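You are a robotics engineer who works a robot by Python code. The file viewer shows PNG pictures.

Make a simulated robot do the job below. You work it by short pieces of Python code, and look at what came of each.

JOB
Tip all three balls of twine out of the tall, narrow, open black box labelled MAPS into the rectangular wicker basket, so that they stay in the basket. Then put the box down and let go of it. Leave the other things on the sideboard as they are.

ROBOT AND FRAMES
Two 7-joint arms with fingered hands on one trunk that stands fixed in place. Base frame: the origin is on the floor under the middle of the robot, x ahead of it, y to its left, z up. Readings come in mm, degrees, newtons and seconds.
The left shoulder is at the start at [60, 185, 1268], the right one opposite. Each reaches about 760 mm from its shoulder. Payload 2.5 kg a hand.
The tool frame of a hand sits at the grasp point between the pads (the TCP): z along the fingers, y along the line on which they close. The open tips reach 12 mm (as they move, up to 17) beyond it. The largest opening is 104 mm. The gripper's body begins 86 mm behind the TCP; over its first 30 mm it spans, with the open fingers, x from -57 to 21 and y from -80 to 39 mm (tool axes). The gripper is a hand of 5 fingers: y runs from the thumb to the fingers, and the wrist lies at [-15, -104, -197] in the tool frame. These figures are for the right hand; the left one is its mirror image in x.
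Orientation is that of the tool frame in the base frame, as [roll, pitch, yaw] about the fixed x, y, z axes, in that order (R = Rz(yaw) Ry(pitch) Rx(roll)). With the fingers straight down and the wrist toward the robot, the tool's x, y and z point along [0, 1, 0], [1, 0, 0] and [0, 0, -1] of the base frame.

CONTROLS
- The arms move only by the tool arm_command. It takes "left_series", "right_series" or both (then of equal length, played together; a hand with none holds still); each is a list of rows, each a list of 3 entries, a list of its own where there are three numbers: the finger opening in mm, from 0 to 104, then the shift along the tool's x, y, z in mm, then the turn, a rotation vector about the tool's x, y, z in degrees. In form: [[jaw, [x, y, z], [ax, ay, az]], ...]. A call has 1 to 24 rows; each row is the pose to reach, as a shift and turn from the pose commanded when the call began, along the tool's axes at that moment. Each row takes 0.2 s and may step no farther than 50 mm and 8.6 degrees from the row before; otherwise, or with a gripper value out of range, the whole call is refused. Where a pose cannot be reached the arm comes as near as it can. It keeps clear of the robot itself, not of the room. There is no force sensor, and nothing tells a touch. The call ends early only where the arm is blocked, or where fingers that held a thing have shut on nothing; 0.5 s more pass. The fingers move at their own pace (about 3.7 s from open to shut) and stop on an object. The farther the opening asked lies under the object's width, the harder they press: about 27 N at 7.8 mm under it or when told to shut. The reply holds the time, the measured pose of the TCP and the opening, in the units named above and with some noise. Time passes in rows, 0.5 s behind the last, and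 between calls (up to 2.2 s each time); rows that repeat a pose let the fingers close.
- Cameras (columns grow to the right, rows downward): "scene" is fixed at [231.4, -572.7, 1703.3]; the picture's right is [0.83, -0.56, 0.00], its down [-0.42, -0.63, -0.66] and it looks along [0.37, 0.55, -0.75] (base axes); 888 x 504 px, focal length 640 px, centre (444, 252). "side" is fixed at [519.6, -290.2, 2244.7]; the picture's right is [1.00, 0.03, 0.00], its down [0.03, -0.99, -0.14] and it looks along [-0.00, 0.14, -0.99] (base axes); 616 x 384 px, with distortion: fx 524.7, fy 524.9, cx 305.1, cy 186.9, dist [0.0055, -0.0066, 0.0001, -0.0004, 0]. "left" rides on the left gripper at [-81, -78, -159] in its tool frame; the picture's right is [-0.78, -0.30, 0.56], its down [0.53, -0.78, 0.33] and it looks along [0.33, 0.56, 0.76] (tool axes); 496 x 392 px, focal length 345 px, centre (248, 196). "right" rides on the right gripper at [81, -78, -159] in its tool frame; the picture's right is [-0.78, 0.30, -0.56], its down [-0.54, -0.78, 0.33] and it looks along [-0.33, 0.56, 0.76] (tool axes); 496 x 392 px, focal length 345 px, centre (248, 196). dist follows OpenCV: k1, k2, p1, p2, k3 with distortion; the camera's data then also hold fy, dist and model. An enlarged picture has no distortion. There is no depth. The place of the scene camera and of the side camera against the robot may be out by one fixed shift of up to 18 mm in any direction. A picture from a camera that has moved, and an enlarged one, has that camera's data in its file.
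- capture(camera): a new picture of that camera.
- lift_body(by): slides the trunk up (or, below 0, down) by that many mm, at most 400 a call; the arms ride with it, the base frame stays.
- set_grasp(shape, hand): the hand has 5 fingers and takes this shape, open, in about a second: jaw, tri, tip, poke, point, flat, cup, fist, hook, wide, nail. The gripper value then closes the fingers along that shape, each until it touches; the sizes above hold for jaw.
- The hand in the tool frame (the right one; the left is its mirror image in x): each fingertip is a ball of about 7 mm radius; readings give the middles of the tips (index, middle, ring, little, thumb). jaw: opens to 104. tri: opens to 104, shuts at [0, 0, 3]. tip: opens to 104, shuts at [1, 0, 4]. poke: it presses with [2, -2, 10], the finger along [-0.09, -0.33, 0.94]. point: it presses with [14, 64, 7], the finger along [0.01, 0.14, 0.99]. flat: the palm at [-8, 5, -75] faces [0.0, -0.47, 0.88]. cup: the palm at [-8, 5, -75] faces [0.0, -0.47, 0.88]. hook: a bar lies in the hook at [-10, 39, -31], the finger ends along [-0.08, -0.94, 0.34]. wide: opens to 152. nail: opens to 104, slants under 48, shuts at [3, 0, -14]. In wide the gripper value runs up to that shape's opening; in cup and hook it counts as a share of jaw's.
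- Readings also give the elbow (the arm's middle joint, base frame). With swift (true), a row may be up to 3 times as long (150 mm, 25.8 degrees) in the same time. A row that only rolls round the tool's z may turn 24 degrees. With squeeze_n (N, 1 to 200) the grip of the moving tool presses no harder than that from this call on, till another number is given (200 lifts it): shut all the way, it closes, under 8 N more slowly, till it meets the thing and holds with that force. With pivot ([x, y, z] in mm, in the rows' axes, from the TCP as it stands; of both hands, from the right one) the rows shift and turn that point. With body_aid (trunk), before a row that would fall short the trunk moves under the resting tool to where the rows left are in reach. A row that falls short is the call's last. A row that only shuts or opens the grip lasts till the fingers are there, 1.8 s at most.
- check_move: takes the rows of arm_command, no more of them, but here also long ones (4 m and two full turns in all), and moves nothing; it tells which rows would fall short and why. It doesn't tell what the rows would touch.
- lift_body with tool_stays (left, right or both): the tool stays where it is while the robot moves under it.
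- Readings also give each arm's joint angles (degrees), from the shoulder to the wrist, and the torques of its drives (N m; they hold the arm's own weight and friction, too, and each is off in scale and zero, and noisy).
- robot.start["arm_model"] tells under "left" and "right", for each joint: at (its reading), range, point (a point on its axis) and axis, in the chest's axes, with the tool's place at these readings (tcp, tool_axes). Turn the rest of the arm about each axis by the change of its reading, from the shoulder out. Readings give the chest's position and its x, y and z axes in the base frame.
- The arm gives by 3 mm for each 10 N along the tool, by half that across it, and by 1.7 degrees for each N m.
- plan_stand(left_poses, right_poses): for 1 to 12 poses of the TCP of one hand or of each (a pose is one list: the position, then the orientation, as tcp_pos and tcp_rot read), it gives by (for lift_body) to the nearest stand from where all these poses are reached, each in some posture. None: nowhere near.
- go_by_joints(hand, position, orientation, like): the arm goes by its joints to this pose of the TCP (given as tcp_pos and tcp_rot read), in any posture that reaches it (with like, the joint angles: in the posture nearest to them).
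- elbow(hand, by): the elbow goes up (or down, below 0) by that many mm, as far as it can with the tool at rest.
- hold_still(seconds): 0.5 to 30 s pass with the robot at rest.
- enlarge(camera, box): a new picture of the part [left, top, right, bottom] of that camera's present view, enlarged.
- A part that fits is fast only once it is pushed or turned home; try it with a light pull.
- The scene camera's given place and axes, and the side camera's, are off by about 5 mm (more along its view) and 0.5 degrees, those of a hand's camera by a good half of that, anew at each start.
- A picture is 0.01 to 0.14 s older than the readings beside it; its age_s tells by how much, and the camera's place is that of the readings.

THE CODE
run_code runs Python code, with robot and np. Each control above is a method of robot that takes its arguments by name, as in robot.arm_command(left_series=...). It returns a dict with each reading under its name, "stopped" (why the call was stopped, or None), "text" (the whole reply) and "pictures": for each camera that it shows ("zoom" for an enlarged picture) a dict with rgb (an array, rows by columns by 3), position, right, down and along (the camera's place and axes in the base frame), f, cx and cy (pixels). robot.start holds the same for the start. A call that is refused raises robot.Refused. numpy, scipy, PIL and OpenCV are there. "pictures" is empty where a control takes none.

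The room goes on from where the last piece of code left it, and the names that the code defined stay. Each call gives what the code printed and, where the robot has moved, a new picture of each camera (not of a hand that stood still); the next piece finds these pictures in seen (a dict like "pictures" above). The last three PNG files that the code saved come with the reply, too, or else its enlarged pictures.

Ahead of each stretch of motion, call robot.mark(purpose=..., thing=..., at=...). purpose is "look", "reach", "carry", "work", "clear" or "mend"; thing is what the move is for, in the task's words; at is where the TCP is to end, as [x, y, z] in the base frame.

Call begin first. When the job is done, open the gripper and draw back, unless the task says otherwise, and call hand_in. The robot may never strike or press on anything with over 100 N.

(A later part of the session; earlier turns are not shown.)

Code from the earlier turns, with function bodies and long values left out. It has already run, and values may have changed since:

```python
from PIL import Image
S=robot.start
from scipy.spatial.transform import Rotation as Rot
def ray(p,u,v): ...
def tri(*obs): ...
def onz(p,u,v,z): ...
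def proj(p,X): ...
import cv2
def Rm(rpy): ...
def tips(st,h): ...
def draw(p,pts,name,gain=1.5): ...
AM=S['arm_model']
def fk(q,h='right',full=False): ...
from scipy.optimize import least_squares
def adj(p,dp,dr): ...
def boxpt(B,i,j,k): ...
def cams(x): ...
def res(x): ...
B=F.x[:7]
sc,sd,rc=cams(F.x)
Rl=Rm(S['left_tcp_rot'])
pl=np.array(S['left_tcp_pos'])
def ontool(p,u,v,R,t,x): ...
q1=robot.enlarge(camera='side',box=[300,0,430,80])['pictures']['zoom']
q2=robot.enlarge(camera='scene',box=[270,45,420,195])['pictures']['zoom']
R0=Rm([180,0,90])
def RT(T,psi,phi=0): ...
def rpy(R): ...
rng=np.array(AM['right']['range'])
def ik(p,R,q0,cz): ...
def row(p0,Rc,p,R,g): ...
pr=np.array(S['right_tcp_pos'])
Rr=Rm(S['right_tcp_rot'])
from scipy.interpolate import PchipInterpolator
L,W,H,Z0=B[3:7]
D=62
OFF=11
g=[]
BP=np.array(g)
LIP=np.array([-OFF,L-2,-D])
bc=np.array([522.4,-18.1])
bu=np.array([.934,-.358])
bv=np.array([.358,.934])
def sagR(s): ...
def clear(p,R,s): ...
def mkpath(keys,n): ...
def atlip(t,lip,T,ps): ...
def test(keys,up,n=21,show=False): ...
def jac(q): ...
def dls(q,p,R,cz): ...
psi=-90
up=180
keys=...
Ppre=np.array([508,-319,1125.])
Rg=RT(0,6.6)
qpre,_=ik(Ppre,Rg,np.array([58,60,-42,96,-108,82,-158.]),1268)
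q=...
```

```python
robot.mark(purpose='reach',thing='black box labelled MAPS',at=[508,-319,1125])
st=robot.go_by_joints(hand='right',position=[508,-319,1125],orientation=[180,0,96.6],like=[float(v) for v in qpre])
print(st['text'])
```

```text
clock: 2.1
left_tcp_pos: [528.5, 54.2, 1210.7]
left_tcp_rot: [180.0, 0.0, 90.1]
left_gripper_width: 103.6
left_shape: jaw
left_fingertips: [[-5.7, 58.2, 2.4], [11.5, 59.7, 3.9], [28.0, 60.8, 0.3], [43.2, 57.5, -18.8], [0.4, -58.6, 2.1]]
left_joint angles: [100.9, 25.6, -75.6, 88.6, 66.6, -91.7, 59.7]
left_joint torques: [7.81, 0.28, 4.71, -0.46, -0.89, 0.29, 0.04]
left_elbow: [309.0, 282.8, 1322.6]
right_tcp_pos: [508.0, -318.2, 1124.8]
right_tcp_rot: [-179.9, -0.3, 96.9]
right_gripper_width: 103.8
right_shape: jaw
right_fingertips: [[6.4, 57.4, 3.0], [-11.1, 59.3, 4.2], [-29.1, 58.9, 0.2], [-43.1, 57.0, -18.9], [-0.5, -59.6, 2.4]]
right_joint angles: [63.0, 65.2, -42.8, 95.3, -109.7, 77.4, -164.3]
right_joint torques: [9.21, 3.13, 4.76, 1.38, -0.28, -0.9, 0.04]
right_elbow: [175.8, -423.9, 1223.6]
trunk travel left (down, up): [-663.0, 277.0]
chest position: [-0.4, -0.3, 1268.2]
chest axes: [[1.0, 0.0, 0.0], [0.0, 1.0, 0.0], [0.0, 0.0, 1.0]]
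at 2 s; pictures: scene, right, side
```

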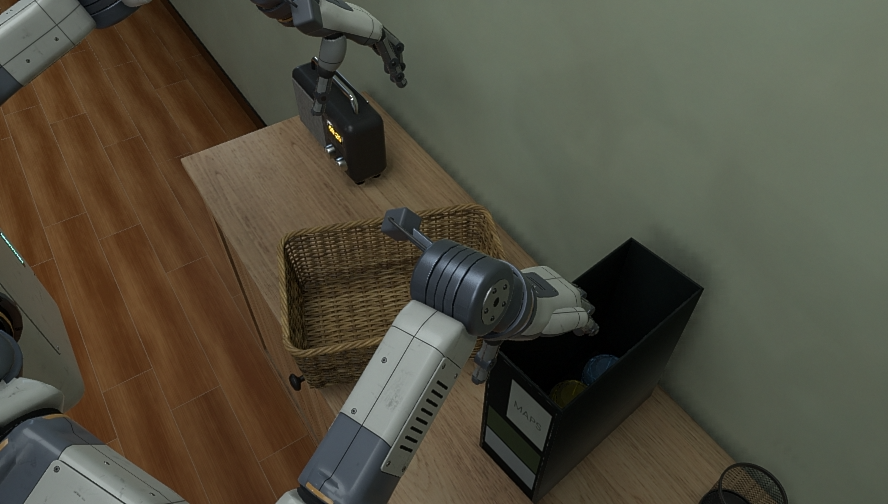

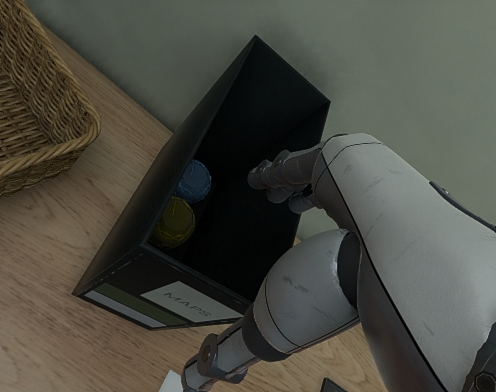

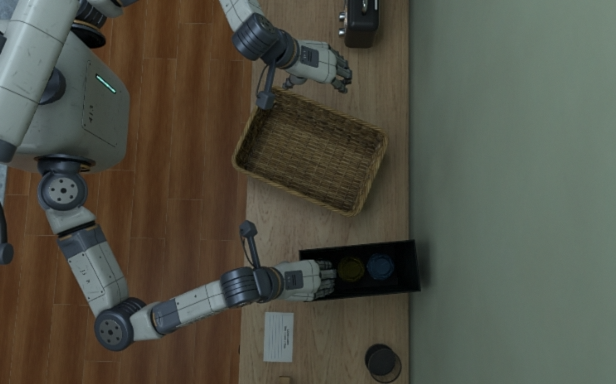

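```python
r2=robot.enlarge(camera='right',box=[50,170,310,370])['pictures']['zoom']
def drawbox(p,f,name,gain=2.0):
    im=np.clip(p['rgb'].astype(float)*gain,0,255).astype(np.uint8).copy();im=cv2.resize(im,None,fx=2,fy=2)
    for i in(0,1):
      for j in(-1,1):
        for k in(0,1):
            u,v=proj(p,f(i,j,k))*2;cv2.circle(im,(int(round(u)),int(round(v))),3,(255,0,0),-1)
    Image.fromarray(im).save(name)
drawbox(rc(r2),lambda *k:boxpt(B,*k),'b1.png');drawbox(rc(seen['right']),lambda *k:boxpt(B,*k),'b2.png')
rpre=seen['right']
def test(keys,up,n=23,show=False):
    path=mkpath(keys,n)
    rows=[row(Ppre,Rg,(508,-319,1011),Rg,50)]+[row(Ppre,Rg,p-[0,0,up],R,50) for p,R,T in path]
    t=robot.check_move(right_series=rows,left_series=[row(pl,Rl,(290,330,1270),Rl,104)]*len(rows))['text']
    print(up,t.split('\n')[0])
    if show:
        q=qpre
        for p,R,T in path:
            q,e=dls(q,p,R,1268+up)
            print(p,round(T),p+R@LIP,np.minimum(clear(p,R,12 if T<55 else 0),clear(p,R,0 if T<35 else -8))[:4],q.round())
for psi in(-82,-90):
  for up in(100,150,200):
    keys=[[0,508,-319,1011+up,0,6.6],[1,470,-230,1275,20,-35],[2,470,-60,1295,45,psi+15],atlip(3,(500,50,1020),72,psi),atlip(3.6,(500,70,960),95,psi),atlip(4.6,(500,85,955),130,psi)]
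    test(keys,up,show=(up==150 and psi==-82))
```

```text
100 right hand would fall short: row 24 (row 24: the arm is stretched; short by 6.0 mm and 1.0 degrees; the last pose is in reach with the trunk moved by -150.0 mm; with body_aid the robot looks for a place from which the rows are in reach)
150 right hand would fall short: row 23, 24 (row 23: the arm is stretched; short by 9.0 mm and 2.0 degrees; the last pose is in reach with the trunk moved by -200.0 mm; with body_aid the robot looks for a place from which the rows are in reach)
[ 496.8 -307.3 1192.4] 4 [ 753.8 -329.5 1238.2] [ 73.6  39.8 120.4 555.5] [  54.   65.  -48.  100. -120.   72. -148.]
[ 486.4 -291.9 1221. ] 7 [ 739.5 -353.5 1249.6] [ 84.4  49.3 137.  544.2] [  60.   62.  -48.  102. -122.   86. -137.]
[ 477.9 -273.5 1245.4] 11 [ 720.7 -371.6 1255.7] [ 90.9  60.6 150.1 522.5] [  65.   56.  -48.  102. -121.   98. -128.]
[ 472.1 -252.7 1263.9] 16 [ 699.1 -383.4 1255.1] [ 91.7  75.1 158.2 495.3] [  70.   51.  -49.   99. -120.  108. -119.]
[ 470. -230. 1275.] 20 [ 676.9 -388.3 1246.3] [ 85.2  91.1 160.2 464.2] [  73.   45.  -49.   95. -119.  115. -110.]
[ 470.  -203.8 1281.4] 25 [ 652.7 -385.  1231.8] [ 68.5 109.7 159.  428.4] [  79.   42.  -56.   91. -112.  115. -100.]
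[ 470.  -172.7 1286.9] 30 [ 625.2 -371.4 1215.6] [ 46.  132.3 158.7 389. ] [  84.   39.  -61.   87. -105.  115.  -89.]
[ 470.  -137.7 1291.2] 35 [ 596.7 -347.2 1197.8] [ 36.3 156.9 159.3 349.1] [  85.   35.  -62.   83. -100.  115.  -79.]
[ 470.   -99.8 1294. ] 40 [ 569.9 -312.9 1178.9] [ 37.7 174.3 161.1 309.1] [ 84.  30. -60.  80. -97. 115. -70.]
[ 470.  -60. 1295.] 45 [ 547.3 -270.2 1159. ] [ 48.8 194.8 163.7 267.5] [ 83.  26. -59.  79. -95. 113. -62.]
[ 471.5   -8.4 1291. ] 50 [ 529.1 -211.4 1135.6] [ 45.8 211.7 162.2 212.1] [ 81.  20. -58.  76. -94. 108. -54.]
[ 475.5   56.3 1280.9] 55 [ 514.9 -136.3 1107.6] [ 31.4 225.4 148.8 162.4] [ 80.  12. -58.  72. -96. 102. -48.]
[ 480.9  119.9 1267.6] 60 [ 505.4  -58.5 1077.2] [ 11.7 235.  134.7 100. ] [ 78.   4. -59.  65. -98.  95. -45.]
[ 486.6  168.5 1253.9] 66 [ 500.6    8.2 1047. ] [ 23.8 240.  123.2  66.3] [ 76.  -3. -59.  58. -99.  87. -45.]
[ 491.7  187.8 1242.8] 72 [ 500.   50. 1020.] [ 40.6 240.6 118.   56.8] [ 72.  -4. -57.  55. -99.  81. -48.]
[ 496.3  173.7 1234.1] 79 [500.5  64.6 995.9] [ 39.7 239.7 120.8  54.3] [ 67.   0. -54.  57. -96.  78. -53.]
[ 500.9  142.5 1226.1] 87 [500.3  67.4 975. ] [ 34.5 239.6 131.4  54.1] [ 61.   6. -50.  60. -91.  76. -60.]
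[ 505.4  110.7 1218.8] 95 [500.  70. 960.] [ 31.5 239.7 147.6  54.4] [ 56.  10. -45.  59. -85.  76. -70.]
[ 509.8   83.9 1212.2] 102 [499.8  76.  950.4] [ 22.6 237.2 143.9  53.6] [ 53.  11. -40.  54. -79.  78. -79.]
[ 514.2   56.6 1205.8] 109 [499.6  81.1 945.3] [ 16.2 232.9 137.7  52.9] [ 51.  11. -36.  46. -74.  82. -89.]
[ 518.5   28.8 1199.9] 116 [499.6  84.6 944.6] [ 14.8 228.8 132.5  52.9] [  52.   10.  -33.   33.  -69.   88. -100.]
[ 522.8    0.5 1194.5] 123 [499.7  86.1 947.9] [ 18.  224.9 131.5  61. ] [  59.    6.  -30.    9.  -66.   97. -114.]
[ 527.   -28.4 1189.7] 130 [500.  85. 955.] [ 25.1 221.1 134.6  80.4] [  58.    8.  -27.    5.  -63.  103. -117.]
200 right hand would fall short: row 22, 23, 24 (row 22: the arm is stretched; short by 13.0 mm and 3.0 degrees; the last pose is in reach with the trunk moved by -250.0 mm; with body_aid the robot looks for a place from which the rows are in reach)
100 every row is in reach
150 every row is in reach
200 right hand would fall short: row 24 (row 24: joint 4 at its end (1 is at the shoulder); short by 20.0 mm and 4.0 degrees; the last pose is in reach with the trunk moved by -150.0 mm; with body_aid the robot looks for a place from which the rows are in reach)
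at 2 s; pictures: scene, side, b1.png, b2.png
```

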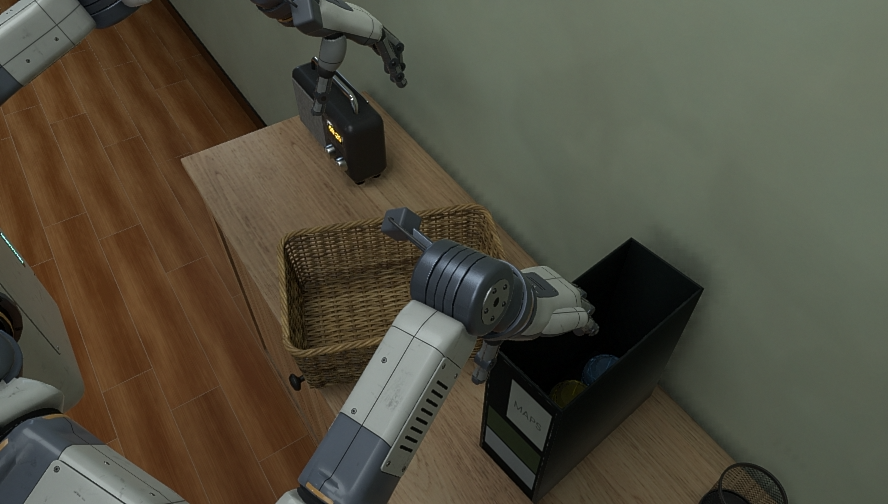

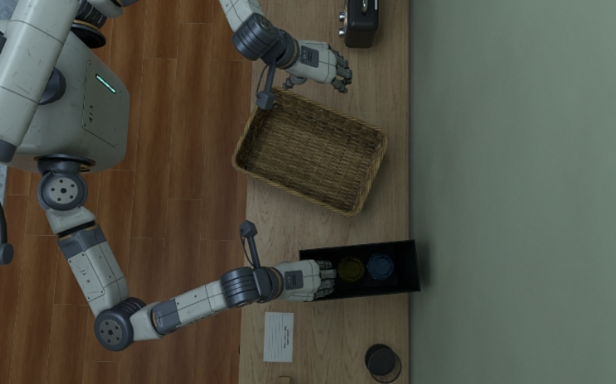

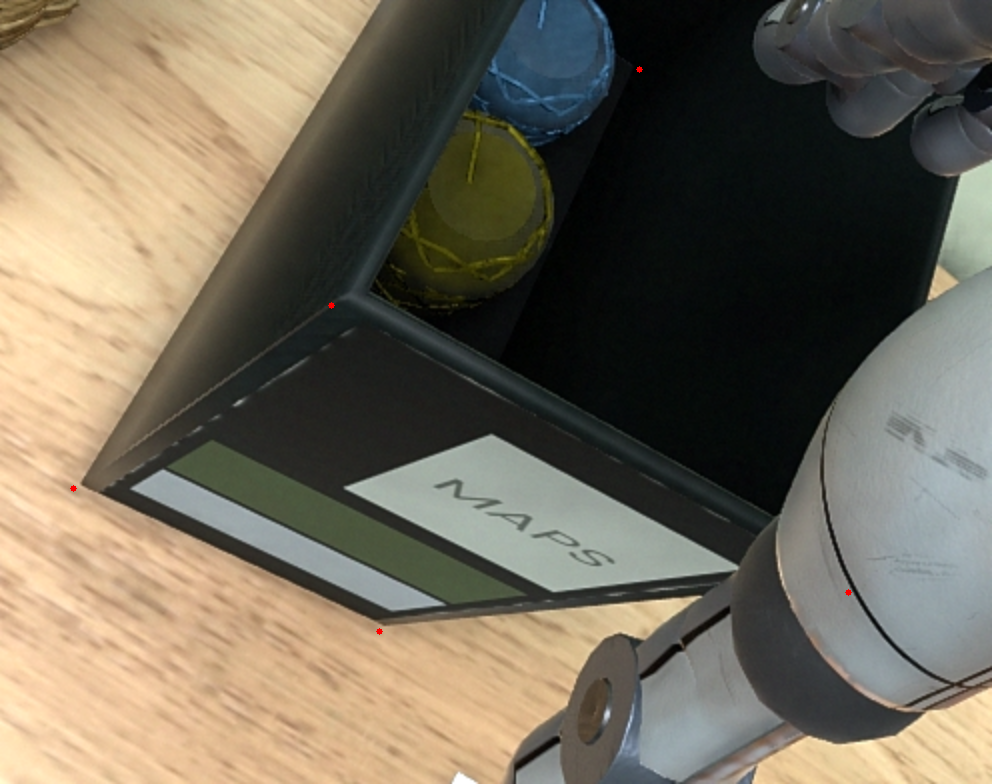

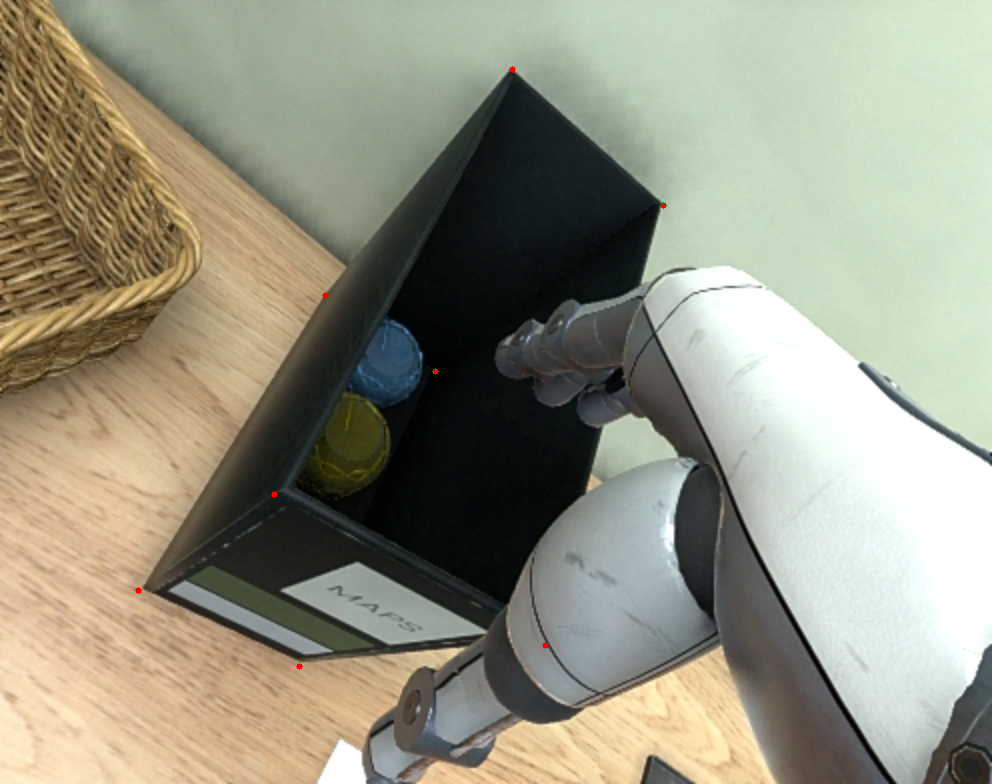

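```python
cur={'p':Ppre.copy(),'R':Rg.copy()}
def brief(st):
    print('stopped',st['stopped'],'t',st['clock'])
    for k in('right_tcp_pos','right_tcp_rot','right_gripper_width','right_fingertips','right_joint angles','right_joint torques','right_elbow','left_tcp_pos','chest position'):print(k,st[k])
def ease(n): 
    t=np.linspace(0,1,n+1)[1:];return t*t*(3-2*t)
Pg=np.array([509.8,-319.3,1012.])
e=ease(11)
rr=[row(cur['p'],cur['R'],Ppre+(Pg-Ppre)*t,Rg,104-6.4*(i+1)) for i,t in enumerate(e)]
ll=[row(pl,Rl,pl+(np.array([320,290,1260.])-pl)*t,Rl,104) for t in e]
rr+=[[0.0]+rr[-1][1:]];ll+=[ll[-1]]
print(robot.check_move(right_series=rr,left_series=ll)['text'])
robot.mark(purpose='reach',thing='black box labelled MAPS',at=list(map(float,Pg)))
st=robot.arm_command(right_series=rr,left_series=ll);cur['p']=Pg.copy();brief(st)
st_grasp=st
```

```text
every row is in reach
left fingertips at the last pose, as now bent (base frame): [[378.0, 284.0, 1258.0], [379.0, 301.0, 1257.0], [380.0, 318.0, 1261.0], [377.0, 333.0, 1280.0], [261.0, 290.0, 1259.0]]
right fingertips at the last pose, as now bent (base frame): [[567.0, -307.0, 1009.0], [570.0, -323.0, 1008.0], [572.0, -340.0, 1012.0], [571.0, -355.0, 1031.0], [451.0, -326.0, 1010.0]]
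stopped None t 6.7
right_tcp_pos [510.3, -317.5, 1012.2]
right_tcp_rot [-179.8, -0.1, 97.2]
right_gripper_width 0.0
right_fingertips [[4.1, 5.4, 4.3], [-12.3, 5.4, 3.6], [-28.3, 4.8, 1.0], [-43.2, 5.1, -12.2], [0.6, -8.1, 2.3]]
right_joint angles [48.0, 65.9, -47.4, 94.5, -115.7, 58.7, -162.8]
right_joint torques [8.71, 5.16, 5.26, 0.95, -0.22, -0.77, 0.17]
right_elbow [161.8, -426.2, 1195.6]
left_tcp_pos [318.8, 289.5, 1260.8]
chest position [-0.3, -0.2, 1268.2]
at 7 s; pictures: scene, right, left, side
```

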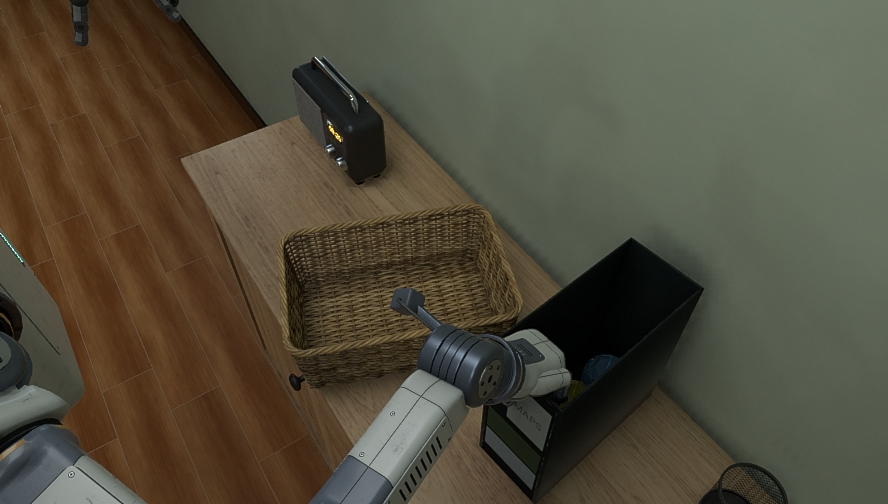

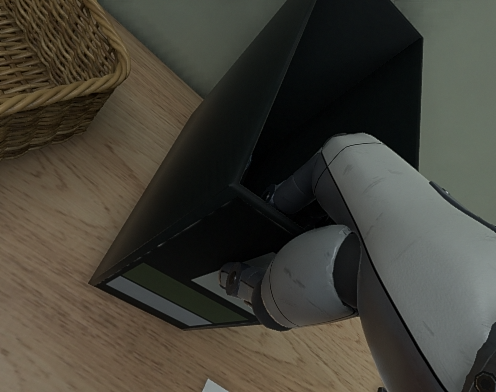

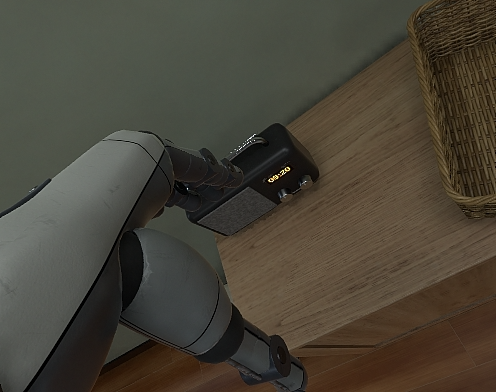

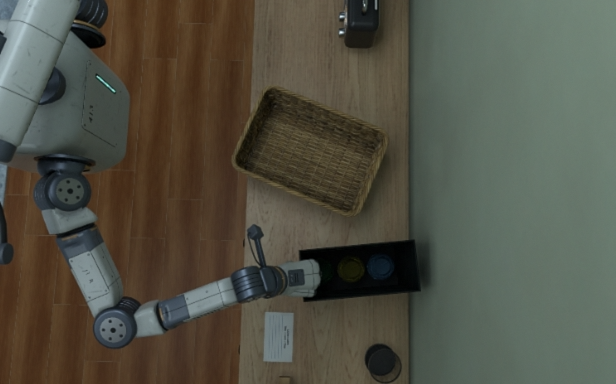

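```python
rgrasp=seen['right']
g1=robot.enlarge(camera='right',box=[190,150,380,340])['pictures']['zoom']
draw(g1,[],'c1.png',2.2)
g2=robot.enlarge(camera='scene',box=[460,320,620,450])['pictures']['zoom']
draw(g2,[],'c2.png',2.0)
```

```text
at 7 s; pictures: c1.png, c2.png
```

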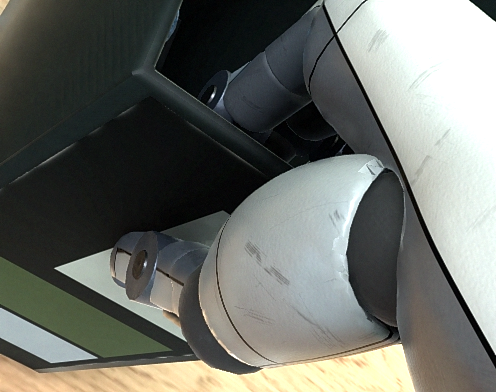

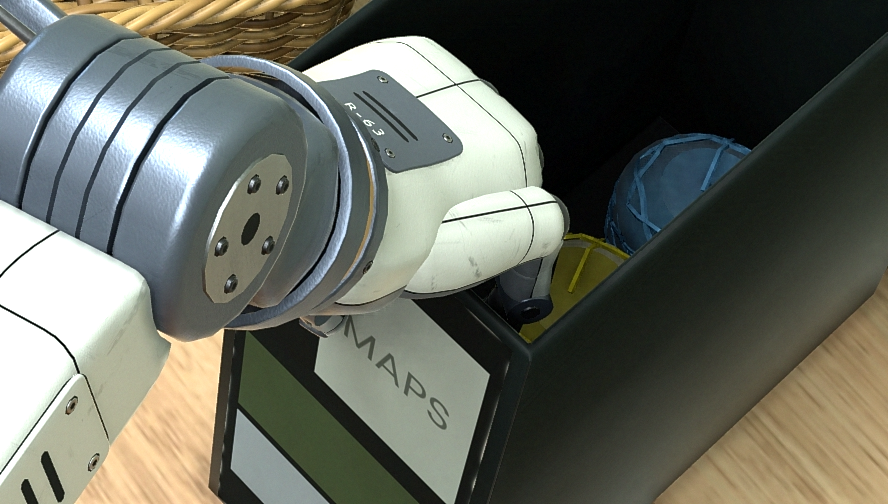

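```python
UP=110
robot.mark(purpose='carry',thing='black box labelled MAPS',at=[float(Pg[0]),float(Pg[1]),float(Pg[2]+UP)])
st=robot.lift_body(by=UP);cur['p']=Pg+[0,0,UP];brief(st)
```

```text
stopped None t 8.6
right_tcp_pos [509.7, -318.6, 1120.6]
right_tcp_rot [-179.5, -0.2, 96.5]
right_gripper_width 0.0
right_fingertips [[4.6, 7.4, 5.3], [-12.3, 5.4, 3.6], [-26.6, 3.6, 0.1], [-42.9, 3.3, -13.5], [1.1, -6.9, 1.6]]
right_joint angles [48.3, 66.0, -47.8, 94.7, -116.0, 59.0, -161.8]
right_joint torques [10.54, 5.3, 7.42, 2.33, -0.58, -1.61, 0.09]
right_elbow [161.9, -426.2, 1303.9]
left_tcp_pos [322.3, 288.9, 1370.2]
chest position [0.5, -0.3, 1377.6]
at 9 s; pictures: scene, right, left, side
```

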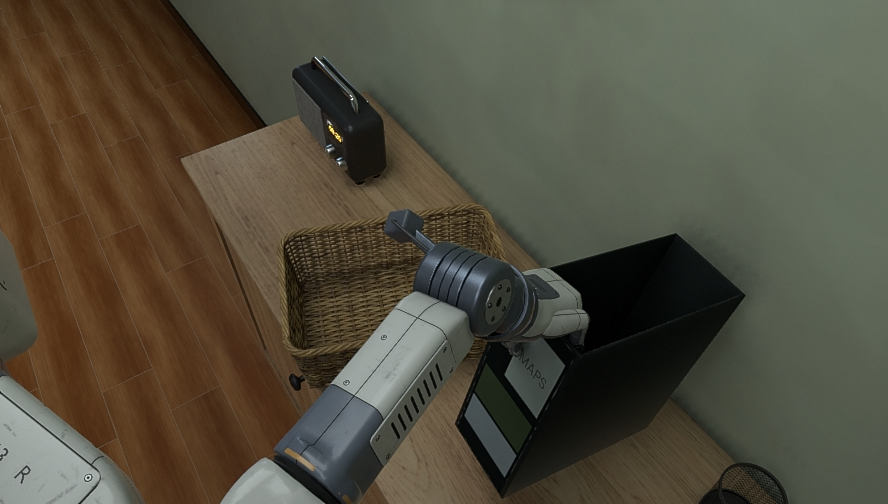

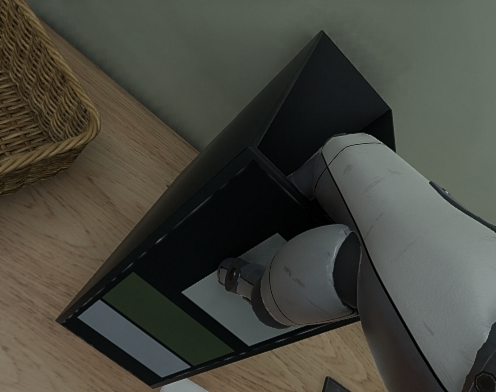

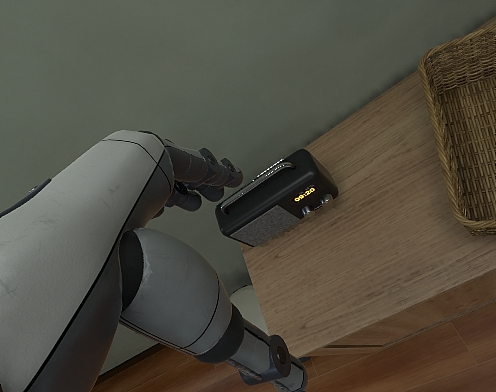

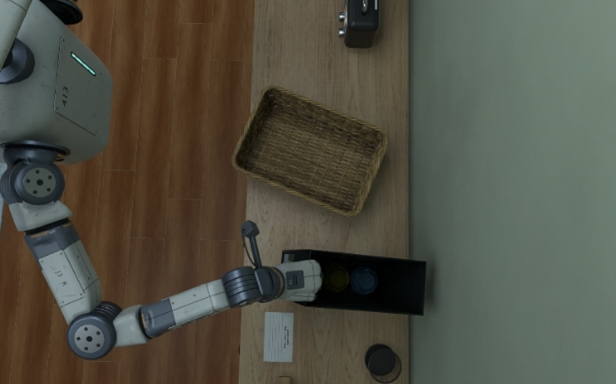

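```python
def bl(i,j,k): return np.array([L*i,W/2*j,H*k])
def fitbox(obs,t0,Rb0):
    def f(x):
        R=Rot.from_rotvec(x[3:],degrees=True).as_matrix()@Rb0
        return np.concatenate([proj(p,x[:3]+R@bl(*k))-(u,v) for p,ob in obs for k,u,v in ob])
    o=least_squares(f,np.r_[t0,0,0,0]);print('res',o.fun)
    return o.x[:3],Rot.from_rotvec(o.x[3:],degrees=True).as_matrix()@Rb0
def report(tb,Rb,st):
    p=np.array(st['right_tcp_pos']);R=Rm(st['right_tcp_rot'])
    print('box rpy',rpy(Rb),'tcp in box',Rb.T@(p-tb),'rel rotvec (tool)',Rot.from_matrix(R.T@Rb@R0).as_rotvec(degrees=True))
    for i in(0,1):
        for k in(0,1):print(i,k,[tb+Rb@bl(i,j,k) for j in(1,-1)])
    return R.T@(tb-p),R.T@Rb
tb,Rb=fitbox([(sc(seen['scene']),[((1,1,1),676,233),((1,-1,1),746,295),((0,1,0),455,424),((0,-1,0),502,498),((0,-1,1),579,355)]),
 (rc(seen['right']),[((1,1,1),322,30),((1,-1,1),393,111),((0,1,1),250,146),((0,1,0),55,320),((0,-1,0),153,389)]),
 (sd(seen['side']),[((1,1,1),426,261),((1,-1,1),424,316),((0,1,0),283,251)])],[470,-330,910],np.eye(3))
tT,RTb=report(tb,Rb,st);hang=(tT,RTb)
g1=robot.enlarge(camera='right',box=[190,120,380,340])['pictures']['zoom'];draw(g1,[],'c1.png',2.2)
g2=robot.enlarge(camera='scene',box=[440,230,760,504])['pictures']['zoom'];draw(g2,[],'c2.png',2.0)
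```

```text
res [ 1.3 -0.7  0.9 -0.8  1.2 -1.4  1.5 -0.9  2.6  1.7  0.6 -0.3 -0.3 -0.4 -1.8 -0.2 -1.3  1.5 -0.5  1.8  0.9  0.9 -0.4 -0.2 -0.4 -0.8]
box rpy [-0.6 14.5 -4.2] tcp in box [  2.4  12.  206.1] rel rotvec (tool) [14.   0.6 10.6]
0 0 [array([ 459. , -273.1,  921.2]), array([ 451. , -384.4,  922.3])]
0 1 [array([ 525.6, -275.2, 1179.3]), array([ 517.7, -386.5, 1180.4])]
1 0 [array([ 706.6, -291.4,  857.1]), array([ 698.6, -402.8,  858.3])]
1 1 [array([ 773.2, -293.5, 1115.2]), array([ 765.3, -404.9, 1116.3])]
at 9 s; pictures: c1.png, c2.png
```

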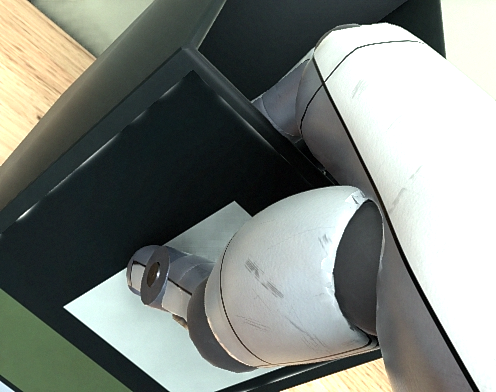

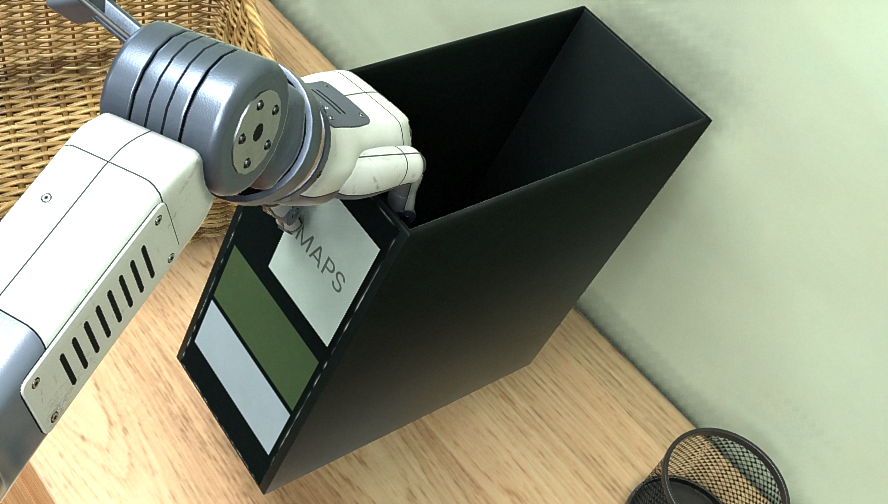

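```python
BL=np.array([bl(i,j,k) for i in np.linspace(0,1,21) for j in np.linspace(-1,1,9) for k in np.linspace(0,1,21) if i in(0,1) or abs(j)==1 or k==0])
TCPB=np.array([2.4,12,206.1])
def relpose(sag,tw):
    Rr_=Rot.from_rotvec([sag,0,tw],degrees=True).as_matrix()@R0.T
    return -Rr_@TCPB,Rr_
def clear2(p,R,rel):
    X=p+(rel[0]+BL@rel[1].T)@R.T
    u=(X[:,:2]-bc)@bu;v=(X[:,:2]-bc)@bv
    du=np.abs(u)-172.5;dv=np.abs(v)-118
    d2=np.where((du<0)&(dv<0),-np.maximum(du,dv),np.hypot(np.maximum(du,0),np.maximum(dv,0)))
    bk=np.hypot(d2,np.maximum(X[:,2]-923,0)).min()-7
    def bx(lo,hi): return np.linalg.norm(np.maximum(np.maximum(np.array(lo)-X,X-np.array(hi)),0),axis=1).min()
    return np.array([bk,800-X[:,0].max(),X[:,2].min()-Z0,bx((590,295,800),(700,560,1000)),bx((670,-600,800),(770,-500,920))])
def mkpath2(keys,n,acc=.22,dec=.22):
    K=np.array(keys,float);f=PchipInterpolator(K[:,0],K[:,1:]);tt=np.linspace(K[0,0],K[-1,0],600);V=f(tt)
    d=np.diff(V,axis=0);ds=np.sqrt((d[:,:3]**2).sum(1)/50**2+(d[:,3:]**2).sum(1)/8.6**2);sv=np.r_[0,np.cumsum(ds)]
    x=np.linspace(0,1,1000);v=np.minimum(1,np.minimum(x/acc,(1-x)/dec))+.04;cs=np.cumsum(v);cs=(cs-cs[0])/(cs[-1]-cs[0])
    ts=np.interp(np.interp(np.linspace(0,1,n+1)[1:],x,cs)*sv[-1],sv,tt)
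    return [(v[:3],RT(*v[3:]),v[3]) for v in f(ts)]
def rowsof(path,g=0): return [row(cur['p'],cur['R'],p,R,g) for p,R,T in path]
def steps(path):
    ps=[(cur['p'],cur['R'])]+[(p,R) for p,R,T in path]
    return max(np.linalg.norm(b[0]-a[0]) for a,b in zip(ps,ps[1:])),max(np.degrees(Rot.from_matrix(a[1].T@b[1]).magnitude()) for a,b in zip(ps,ps[1:]))
keysA=[[0,*cur['p'],0,6.6],[.5,488,-300,1215,5,-8],[1.1,475,-225,1280,19,-38],[2,478,-60,1298,42,-75],[3,510,165,1275,62,-90]]
pathA=mkpath2(keysA,24);print(steps(pathA))
q=np.array(st['right_joint angles'])
for p,R,T in pathA:
    q,e=dls(q,p,R,1378)
    rels=[hang]+([relpose(0,0),relpose(14,0)] if T>25 else [])+([relpose(-10,0),relpose(-10,10)] if T>50 else [])
    print(p,round(T),'lip',p+R@(hang[0]+hang[1]@bl(1,0,1)),np.min([clear2(p,R,x) for x in rels],0).round(),q.round())
print(robot.check_move(right_series=rowsof(pathA))['text'])
```

```text
(np.float64(40.387965651657794), np.float64(7.57272295557464))
[ 508.5 -319.2 1127.6] 0 lip [ 767.8 -351.7 1124.7] [ 91.  28.  59. 576.  94.] [  49.   67.  -48.   96. -116.   60. -161.]
[ 505.3 -318.5 1140.4] 0 lip [ 763.8 -357.  1136. ] [ 94.  30.  71. 577.  90.] [  50.   67.  -47.   97. -116.   62. -159.]
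[ 500.7 -316.1 1159.5] 1 lip [ 757.4 -365.1 1151.9] [ 98.  35.  87. 576.  85.] [  52.   67.  -46.   99. -117.   67. -155.]
[ 495.2 -310.9 1183.1] 2 lip [ 747.9 -376.1 1169.9] [103.  41. 107. 572.  80.] [  56.   67.  -46.  102. -117.   74. -150.]
[ 489.4 -302.6 1208.6] 4 lip [ 734.6 -390.2 1186.7] [111.  49. 126. 563.  83.] [  61.   64.  -45.  103. -118.   84. -144.]
[ 484.4 -290.7 1231.5] 7 lip [ 716.8 -405.7 1198. ] [121.  61. 141. 547. 103.] [  66.   60.  -46.  102. -119.   94. -137.]
[ 480.6 -275.5 1249.3] 10 lip [ 695.7 -416.3 1202.7] [126.  76. 150. 527. 135.] [  71.   55.  -47.  100. -120.  103. -129.]
[ 477.5 -258.2 1263.8] 13 lip [ 671.8 -422.3 1203.3] [127.  95. 157. 505. 170.] [  75.   50.  -47.   98. -120.  111. -122.]
[ 475.5 -239.3 1274.9] 17 lip [ 645.7 -422.9 1200. ] [122. 116. 160. 479. 203.] [  81.   46.  -52.   94. -117.  115. -113.]
[ 475.  -218.3 1281.6] 20 lip [ 618.8 -417.3 1191.8] [110. 139. 160. 451. 231.] [  88.   44.  -61.   90. -110.  115. -103.]
[ 475.1 -196.  1286.1] 24 lip [ 590.9 -405.8 1181.7] [ 94. 163. 159. 420. 255.] [  93.   41.  -67.   86. -104.  115.  -94.]
[ 475.4 -172.4 1289.9] 27 lip [ 562.5 -388.4 1171.2] [ 50. 137. 159. 389. 252.] [ 96.  38. -70.  83. -99. 115. -85.]
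[ 475.9 -147.3 1293.1] 31 lip [ 534.7 -364.6 1160.4] [ 38. 160. 159. 359. 283.] [ 97.  35. -71.  80. -95. 115. -77.]
[ 476.4 -120.1 1295.7] 35 lip [ 508.5 -334.2 1149.1] [ 36. 183. 160. 329. 307.] [ 96.  32. -70.  78. -92. 115. -68.]
[ 477.2  -90.1 1297.4] 38 lip [ 485.3 -296.5 1137.2] [ 40. 204. 161. 300. 327.] [ 95.  28. -68.  76. -90. 114. -60.]
[ 478.1  -55.8 1298. ] 42 lip [ 466.9 -250.9 1124.4] [ 45. 222. 163. 266. 351.] [ 94.  25. -67.  75. -88. 112. -52.]
[ 480.6  -18.6 1297.1] 46 lip [ 453.9 -200.3 1111.1] [ 58. 236. 164. 226. 376.] [ 93.  21. -66.  73. -87. 108. -46.]
[ 485.    19.9 1294.7] 50 lip [ 445.4 -147.3 1097.6] [ 47. 243. 161. 183. 403.] [ 92.  17. -66.  71. -87. 104. -40.]
[ 490.9   59.6 1290.8] 54 lip [ 441.5  -92.5 1084.1] [ 40. 250. 157. 135. 431.] [ 91.  12. -66.  68. -88. 100. -36.]
[ 497.    95.3 1286.3] 57 lip [ 441.8  -44.  1072.1] [ 31. 252. 151.  92. 456.] [ 90.   7. -66.  64. -89.  96. -34.]
[ 502.3  124.2 1282. ] 59 lip [ 444.2   -5.4 1062.6] [ 23. 250. 146.  60. 479.] [ 90.   3. -66.  60. -90.  92. -34.]
[ 506.3  145.7 1278.5] 61 lip [ 447.    22.8 1055.5] [ 22. 244. 142.  42. 496.] [ 90.  -1. -66.  55. -91.  90. -34.]
[ 508.9  159.4 1276. ] 62 lip [ 449.2   40.5 1051.1] [ 27. 241. 140.  37. 508.] [ 90.  -3. -66.  52. -91.  88. -35.]
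[ 510.  165. 1275.] 62 lip [ 450.2   47.7 1049.2] [ 32. 240. 139.  36. 513.] [ 90.  -4. -66.  51. -91.  88. -35.]
every row is in reach
right fingertips at the last pose, as now bent (base frame): [[516.0, 166.0, 1267.0], [499.0, 165.0, 1270.0], [484.0, 164.0, 1273.0], [468.0, 152.0, 1279.0], [512.0, 170.0, 1281.0]]
at 9 s; pictures: scene, side
```

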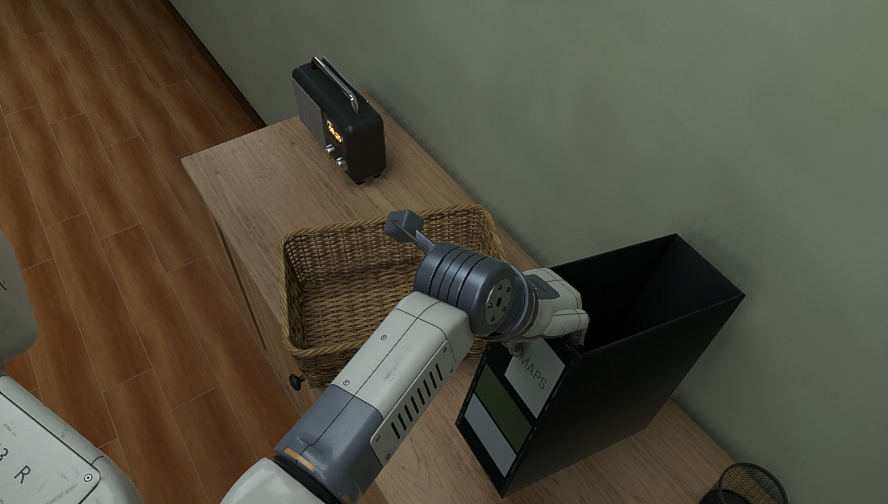

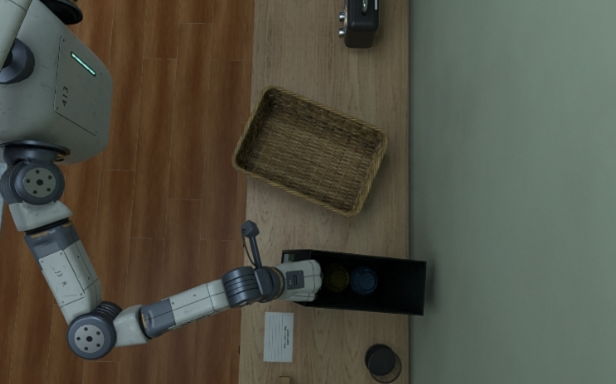

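```python
keysA=[[0,*cur['p'],0,6.6],[.5,488,-300,1205,7,-4],[1.1,475,-225,1277,23,-28],[2,478,-60,1296,43,-70],[3,506,160,1275,62,-90]]
pathA=mkpath2(keysA,24);print(steps(pathA))
q=np.array(st['right_joint angles']);cl=[];qs=[]
for p,R,T in pathA:
    q,e=dls(q,p,R,1378);qs.append(q)
    rels=[hang]+([relpose(0,0),relpose(14,0)] if T>25 else [])+([relpose(-10,0),relpose(-10,10)] if T>50 else [])
    cl.append(np.min([clear2(p,R,x) for x in rels],0))
print(np.min(cl,0),np.array(qs)[:,5])
ck=robot.check_move(right_series=rowsof(pathA))['text'];print(ck)
if ck.startswith('every row') and np.min(cl)>18:
    robot.mark(purpose='carry',thing='black box labelled MAPS',at=[506,160,1275])
    st=robot.arm_command(right_series=rowsof(pathA));cur['p'],cur['R']=pathA[-1][:2];brief(st)
```

```text
(np.float64(38.07899232468093), np.float64(7.342353744971798))
[21.3 28.1 58.3 40.2 85.9] [ 59.7  62.9  68.3  76.1  86.   96.4 105.3 112.4 115.  115.  115.  115.  115.  115.  114.  112.  109.  105.3 101.   97.   93.6  91.1  89.5  88.9]
every row is in reach
right fingertips at the last pose, as now bent (base frame): [[512.0, 161.0, 1267.0], [495.0, 160.0, 1270.0], [480.0, 159.0, 1273.0], [464.0, 147.0, 1279.0], [508.0, 165.0, 1281.0]]
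stopped None t 13.8
right_tcp_pos [506.1, 160.1, 1275.8]
right_tcp_rot [-118.2, -0.1, 0.1]
right_gripper_width 0.0
right_fingertips [[6.9, 5.0, 3.8], [-10.4, 5.3, 2.8], [-27.8, 4.6, 0.6], [-42.4, 1.2, -13.6], [0.6, -8.0, 3.7]]
right_joint angles [96.8, -0.8, -81.5, 53.5, -75.4, 80.3, -35.1]
right_joint torques [14.05, 0.7, 5.64, 0.12, 0.68, -0.86, -0.02]
right_elbow [328.5, -163.7, 1413.1]
left_tcp_pos [320.8, 290.1, 1370.5]
chest position [0.1, 0.2, 1377.7]
at 14 s; pictures: scene, right, side
```

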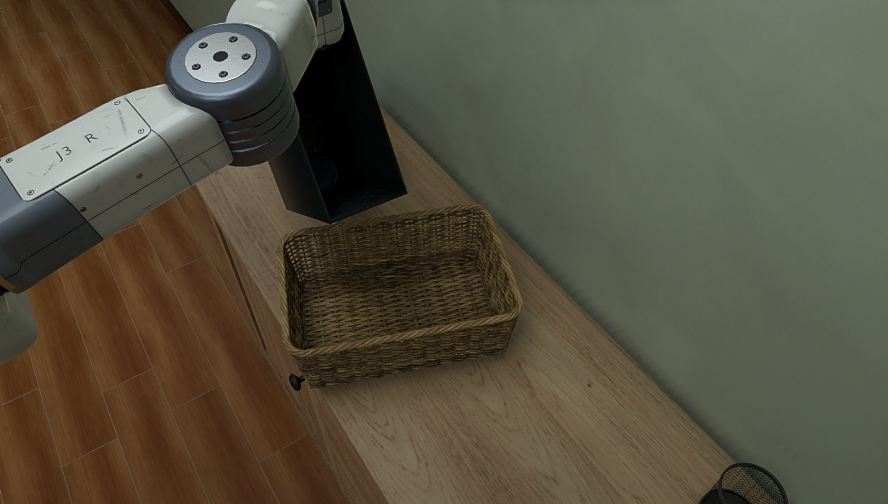

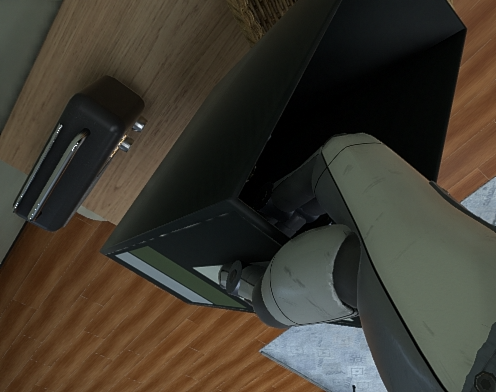

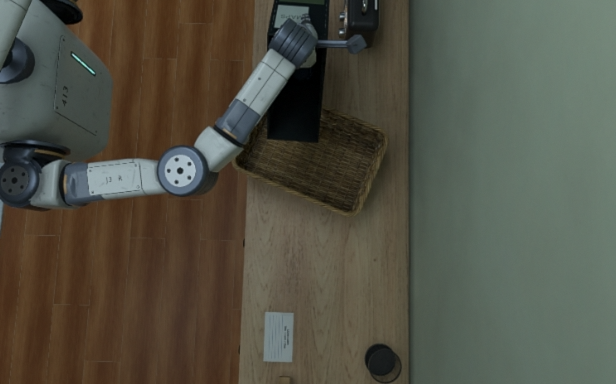

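```python
p=np.array(st['right_tcp_pos']);R=Rm(st['right_tcp_rot']);r0=relpose(0,0)
tb,Rb=fitbox([(sc(seen['scene']),[((1,1,1),407,193),((1,-1,1),330,224),((1,-1,0),286,209)]),
 (rc(seen['right']),[((1,-1,1),467,29),((0,1,1),231,198),((0,1,0),100,253),((0,-1,0),188,304)]),
 (sd(seen['side']),[((1,1,1),319,142),((1,-1,1),267,139)])],p+R@r0[0],R@r0[1])
mid=report(tb,Rb,st)
g2=robot.enlarge(camera='scene',box=[250,70,450,240])['pictures']['zoom'];draw(g2,[],'c2.png',3.5)
```

```text
res [ 1.1 -0.4  1.  -1.6  0.9 -0.9 -0.1  2.1  0.3 -0.4  0.8 -1.2  1.4  0.5 -0.2  0.2  1.2 -0.8]
box rpy [ -2.2  53.9 -94.6] tcp in box [  3.1   9.  207.6] rel rotvec (tool) [-7.9  1.8  2.8]
0 0 [array([ 558.7,  327.3, 1155. ]), array([ 447.2,  332.8, 1157.5])]
0 1 [array([ 551.4,  112. , 1312. ]), array([ 439.9,  117.5, 1314.5])]
1 0 [array([546.4, 176.7, 947.9]), array([434.9, 182.3, 950.4])]
1 1 [array([ 539.2,  -38.6, 1104.8]), array([ 427.7,  -33. , 1107.3])]
at 14 s; pictures: c2.png
```

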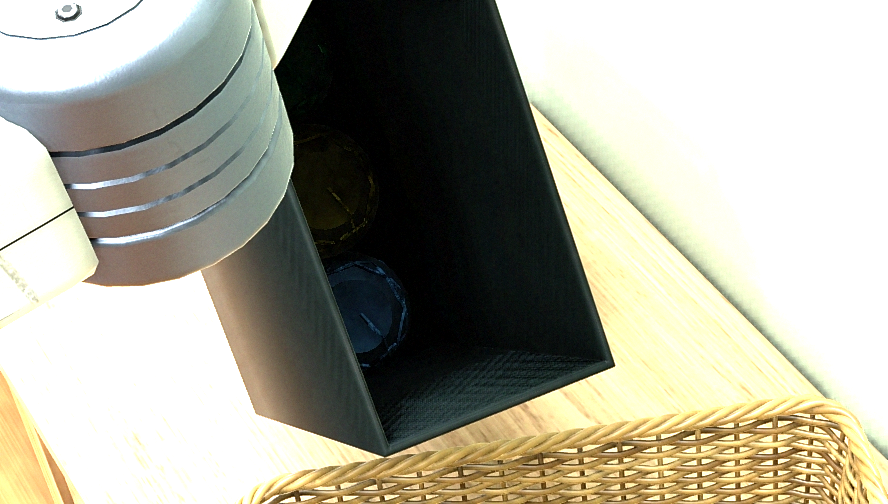

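```python
TCPB=np.array([3.1,9,207.6])
def relv(v):
    Rr_=Rot.from_rotvec(v,degrees=True).as_matrix()@R0.T
    return -Rr_@TCPB,Rr_
nom=relv([-11,1.8,2.8]);LIP=nom[0]+nom[1]@bl(1,0,1)
rels=[mid,nom,relv([-16,1.8,2.8]),relv([-11,0,0])]
keysB=[[0,*cur['p'],62,-90],atlip(1,(485,25,1025),82,-90),atlip(2,(485,62,958),100,-91),atlip(3,(483,66,944),114,-94),atlip(4,(480,66,938),128,-98)]
pathB=mkpath2(keysB,24,acc=.15,dec=.6);print(steps(pathB))
ext=[(np.array(atlip(0,(478,66,935),T,ps)[1:4]),RT(T,ps),T) for T,ps in((134,-101),(140,-104),(146,-107))]
q=np.array(st['right_joint angles'])
for p,R,T in pathB+ext:
    q,e=dls(q,p,R,1378)
    print(p,round(T),'lip',p+R@LIP,np.min([clear2(p,R,x) for x in rels],0).round(),q.round())
print(robot.check_move(right_series=rowsof(pathB))['text'])
print(robot.check_move(right_series=rowsof(pathB[1::2]+ext))['text'])
```

```text
(np.float64(15.349066161332958), np.float64(4.856181318234211))
[ 506.1  160.3 1273.9] 63 lip [ 482.5  -41.6 1111.4] [ 19. 241. 139.  72. 506.] [ 96.   0. -81.  54. -75.  79. -35.]
[ 506.5  160.9 1270.9] 65 lip [ 482.9  -34.7 1101. ] [ 18. 241. 136.  66. 507.] [ 95.   2. -81.  57. -75.  77. -35.]
[ 507.   161.7 1266. ] 68 lip [ 483.4  -23.3 1084.6] [ 26. 240. 131.  56. 510.] [ 92.   4. -80.  59. -75.  74. -36.]
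[ 507.6  162.3 1259.1] 73 lip [ 484.    -7.4 1063.2] [ 36. 240. 126.  45. 516.] [ 89.   7. -79.  63. -75.  70. -37.]
[ 508.2  162.5 1251.4] 78 lip [ 484.6   10.  1041.9] [ 42. 239. 122.  37. 524.] [ 85.   9. -78.  65. -75.  65. -39.]
[ 508.7  162.4 1243.2] 83 lip [ 485.1   28.1 1021.6] [ 45. 239. 120.  34. 535.] [ 81.  11. -76.  67. -74.  61. -42.]
[ 509.1  157.6 1233.4] 87 lip [ 485.2   41.7 1001.6] [ 42. 238. 119.  34. 543.] [ 77.  13. -74.  69. -73.  58. -45.]
[ 509.4  148.1 1223.1] 92 lip [485.2  50.5 983.1] [ 36. 237. 118.  33. 548.] [ 72.  16. -72.  70. -71.  55. -50.]
[ 509.6  135.9 1214.2] 96 lip [485.1  56.8 967.6] [ 30. 235. 121.  31. 551.] [ 68.  18. -70.  71. -69.  53. -56.]
[ 509.7  122.8 1209. ] 101 lip [485.   62.8 957. ] [ 22. 234. 129.  30. 555.] [ 63.  21. -67.  72. -66.  52. -61.]
[ 509.3  108.4 1207. ] 105 lip [484.5  66.1 951.4] [ 20. 232. 140.  27. 557.] [ 59.  23. -64.  73. -63.  51. -66.]
[ 508.6   93.1 1205.8] 108 lip [483.8  66.5 948.1] [ 18. 230. 137.  25. 557.] [ 56.  25. -61.  74. -60.  51. -70.]
[ 507.6   78.4 1204.7] 111 lip [483.3  66.  945.9] [ 18. 229. 136.  22. 555.] [ 53.  26. -58.  74. -57.  51. -74.]
[ 506.6   65.3 1203.2] 114 lip [483.   66.  944.1] [ 18. 227. 134.  19. 552.] [ 50.  27. -56.  74. -55.  52. -78.]
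[ 505.4   53.6 1201.4] 116 lip [482.8  66.4 942.5] [ 18. 226. 133.  20. 549.] [ 47.  28. -53.  74. -52.  53. -82.]
[ 503.9   43.2 1199.5] 119 lip [482.3  66.7 941.2] [ 18. 224. 131.  23. 544.] [ 44.  29. -51.  74. -50.  53. -85.]
[ 502.2   33.8 1197.6] 121 lip [481.8  66.8 940.2] [ 18. 223. 129.  23. 540.] [ 42.  29. -49.  74. -48.  54. -87.]
[ 500.5   25.7 1195.7] 123 lip [481.3  66.8 939.5] [ 19. 221. 127.  24. 535.] [ 40.  30. -48.  74. -47.  55. -90.]
[ 498.9   18.6 1194. ] 124 lip [480.9  66.7 938.9] [ 19. 220. 126.  26. 531.] [ 38.  30. -46.  73. -45.  56. -92.]
[ 497.6   12.8 1192.6] 125 lip [480.6  66.5 938.5] [ 20. 219. 125.  30. 527.] [ 37.  30. -45.  73. -44.  56. -93.]
[ 496.4    8.  1191.4] 126 lip [480.3  66.3 938.3] [ 20. 218. 125.  33. 524.] [ 36.  30. -44.  73. -43.  57. -95.]
[ 495.6    4.5 1190.5] 127 lip [480.2  66.2 938.1] [ 21. 218. 124.  35. 522.] [ 35.  30. -44.  72. -43.  57. -96.]
[ 495.     2.1 1189.8] 128 lip [480.   66.1 938. ] [ 21. 217. 124.  37. 520.] [ 35.  30. -43.  72. -42.  58. -96.]
[ 494.7    0.9 1189.5] 128 lip [480.  66. 938.] [ 21. 217. 124.  38. 519.] [ 35.  30. -43.  72. -42.  58. -97.]
[ 484.3  -25.3 1178.6] 134 lip [478.  66. 935.] [ 24. 210. 118.  60. 497.] [  28.   30.  -38.   71.  -37.   61. -104.]
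[ 473.5  -49.7 1168. ] 140 lip [478.  66. 935.] [ 28. 203. 116.  87. 475.] [  22.   29.  -33.   69.  -32.   65. -112.]
[ 460.5  -72.  1154.9] 146 lip [478.  66. 935.] [ 33. 199. 114. 114. 456.] [  17.   26.  -29.   64.  -28.   70. -119.]
every row is in reach
right fingertips at the last pose, as now bent (base frame): [[503.0, 6.0, 1189.0], [486.0, 8.0, 1188.0], [468.0, 7.0, 1187.0], [452.0, -2.0, 1181.0], [495.0, -2.0, 1198.0]]
every row is in reach
right fingertips at the last pose, as now bent (base frame): [[470.0, -68.0, 1156.0], [453.0, -64.0, 1155.0], [435.0, -61.0, 1153.0], [418.0, -65.0, 1144.0], [460.0, -77.0, 1162.0]]
at 14 s; pictures: scene, side
```

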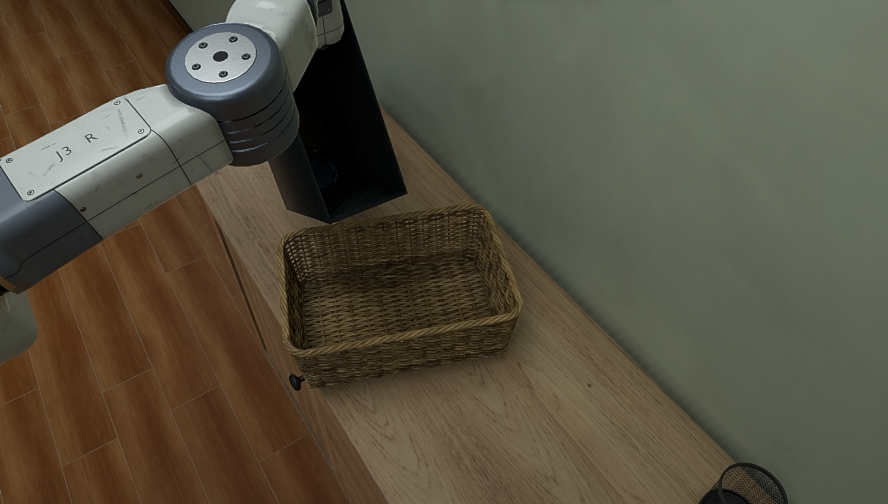

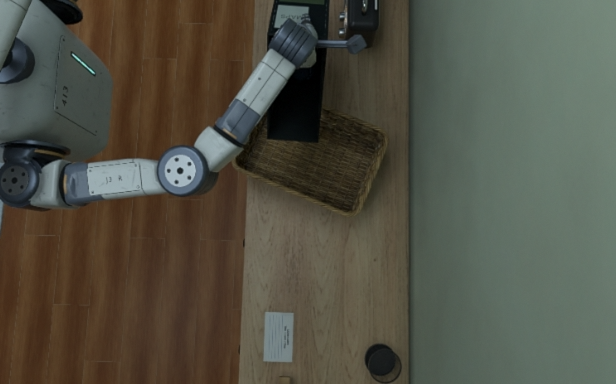

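```python
robot.mark(purpose='work',thing='balls of twine, tipped from the box into the wicker basket',at=[float(v) for v in pathB[-1][0]])
st=robot.arm_command(right_series=rowsof(pathB));cur['p'],cur['R']=pathB[-1][:2];brief(st)
```

```text
stopped None t 18.9
right_tcp_pos [496.9, 1.1, 1189.9]
right_tcp_rot [-52.0, 0.1, -8.0]
right_gripper_width 0.0
right_fingertips [[6.5, 5.1, 4.8], [-9.6, 5.5, 3.0], [-27.8, 4.6, 0.6], [-42.0, 2.3, -13.2], [-0.9, -8.0, 3.5]]
right_joint angles [34.5, 29.5, -42.2, 71.9, -42.8, 58.3, -96.0]
right_joint torques [10.44, 1.11, 4.08, 4.69, 1.78, 0.22, 0.08]
right_elbow [210.6, -306.8, 1185.1]
left_tcp_pos [320.6, 290.0, 1370.6]
chest position [0.0, 0.0, 1377.7]
at 19 s; pictures: scene, right, side
```

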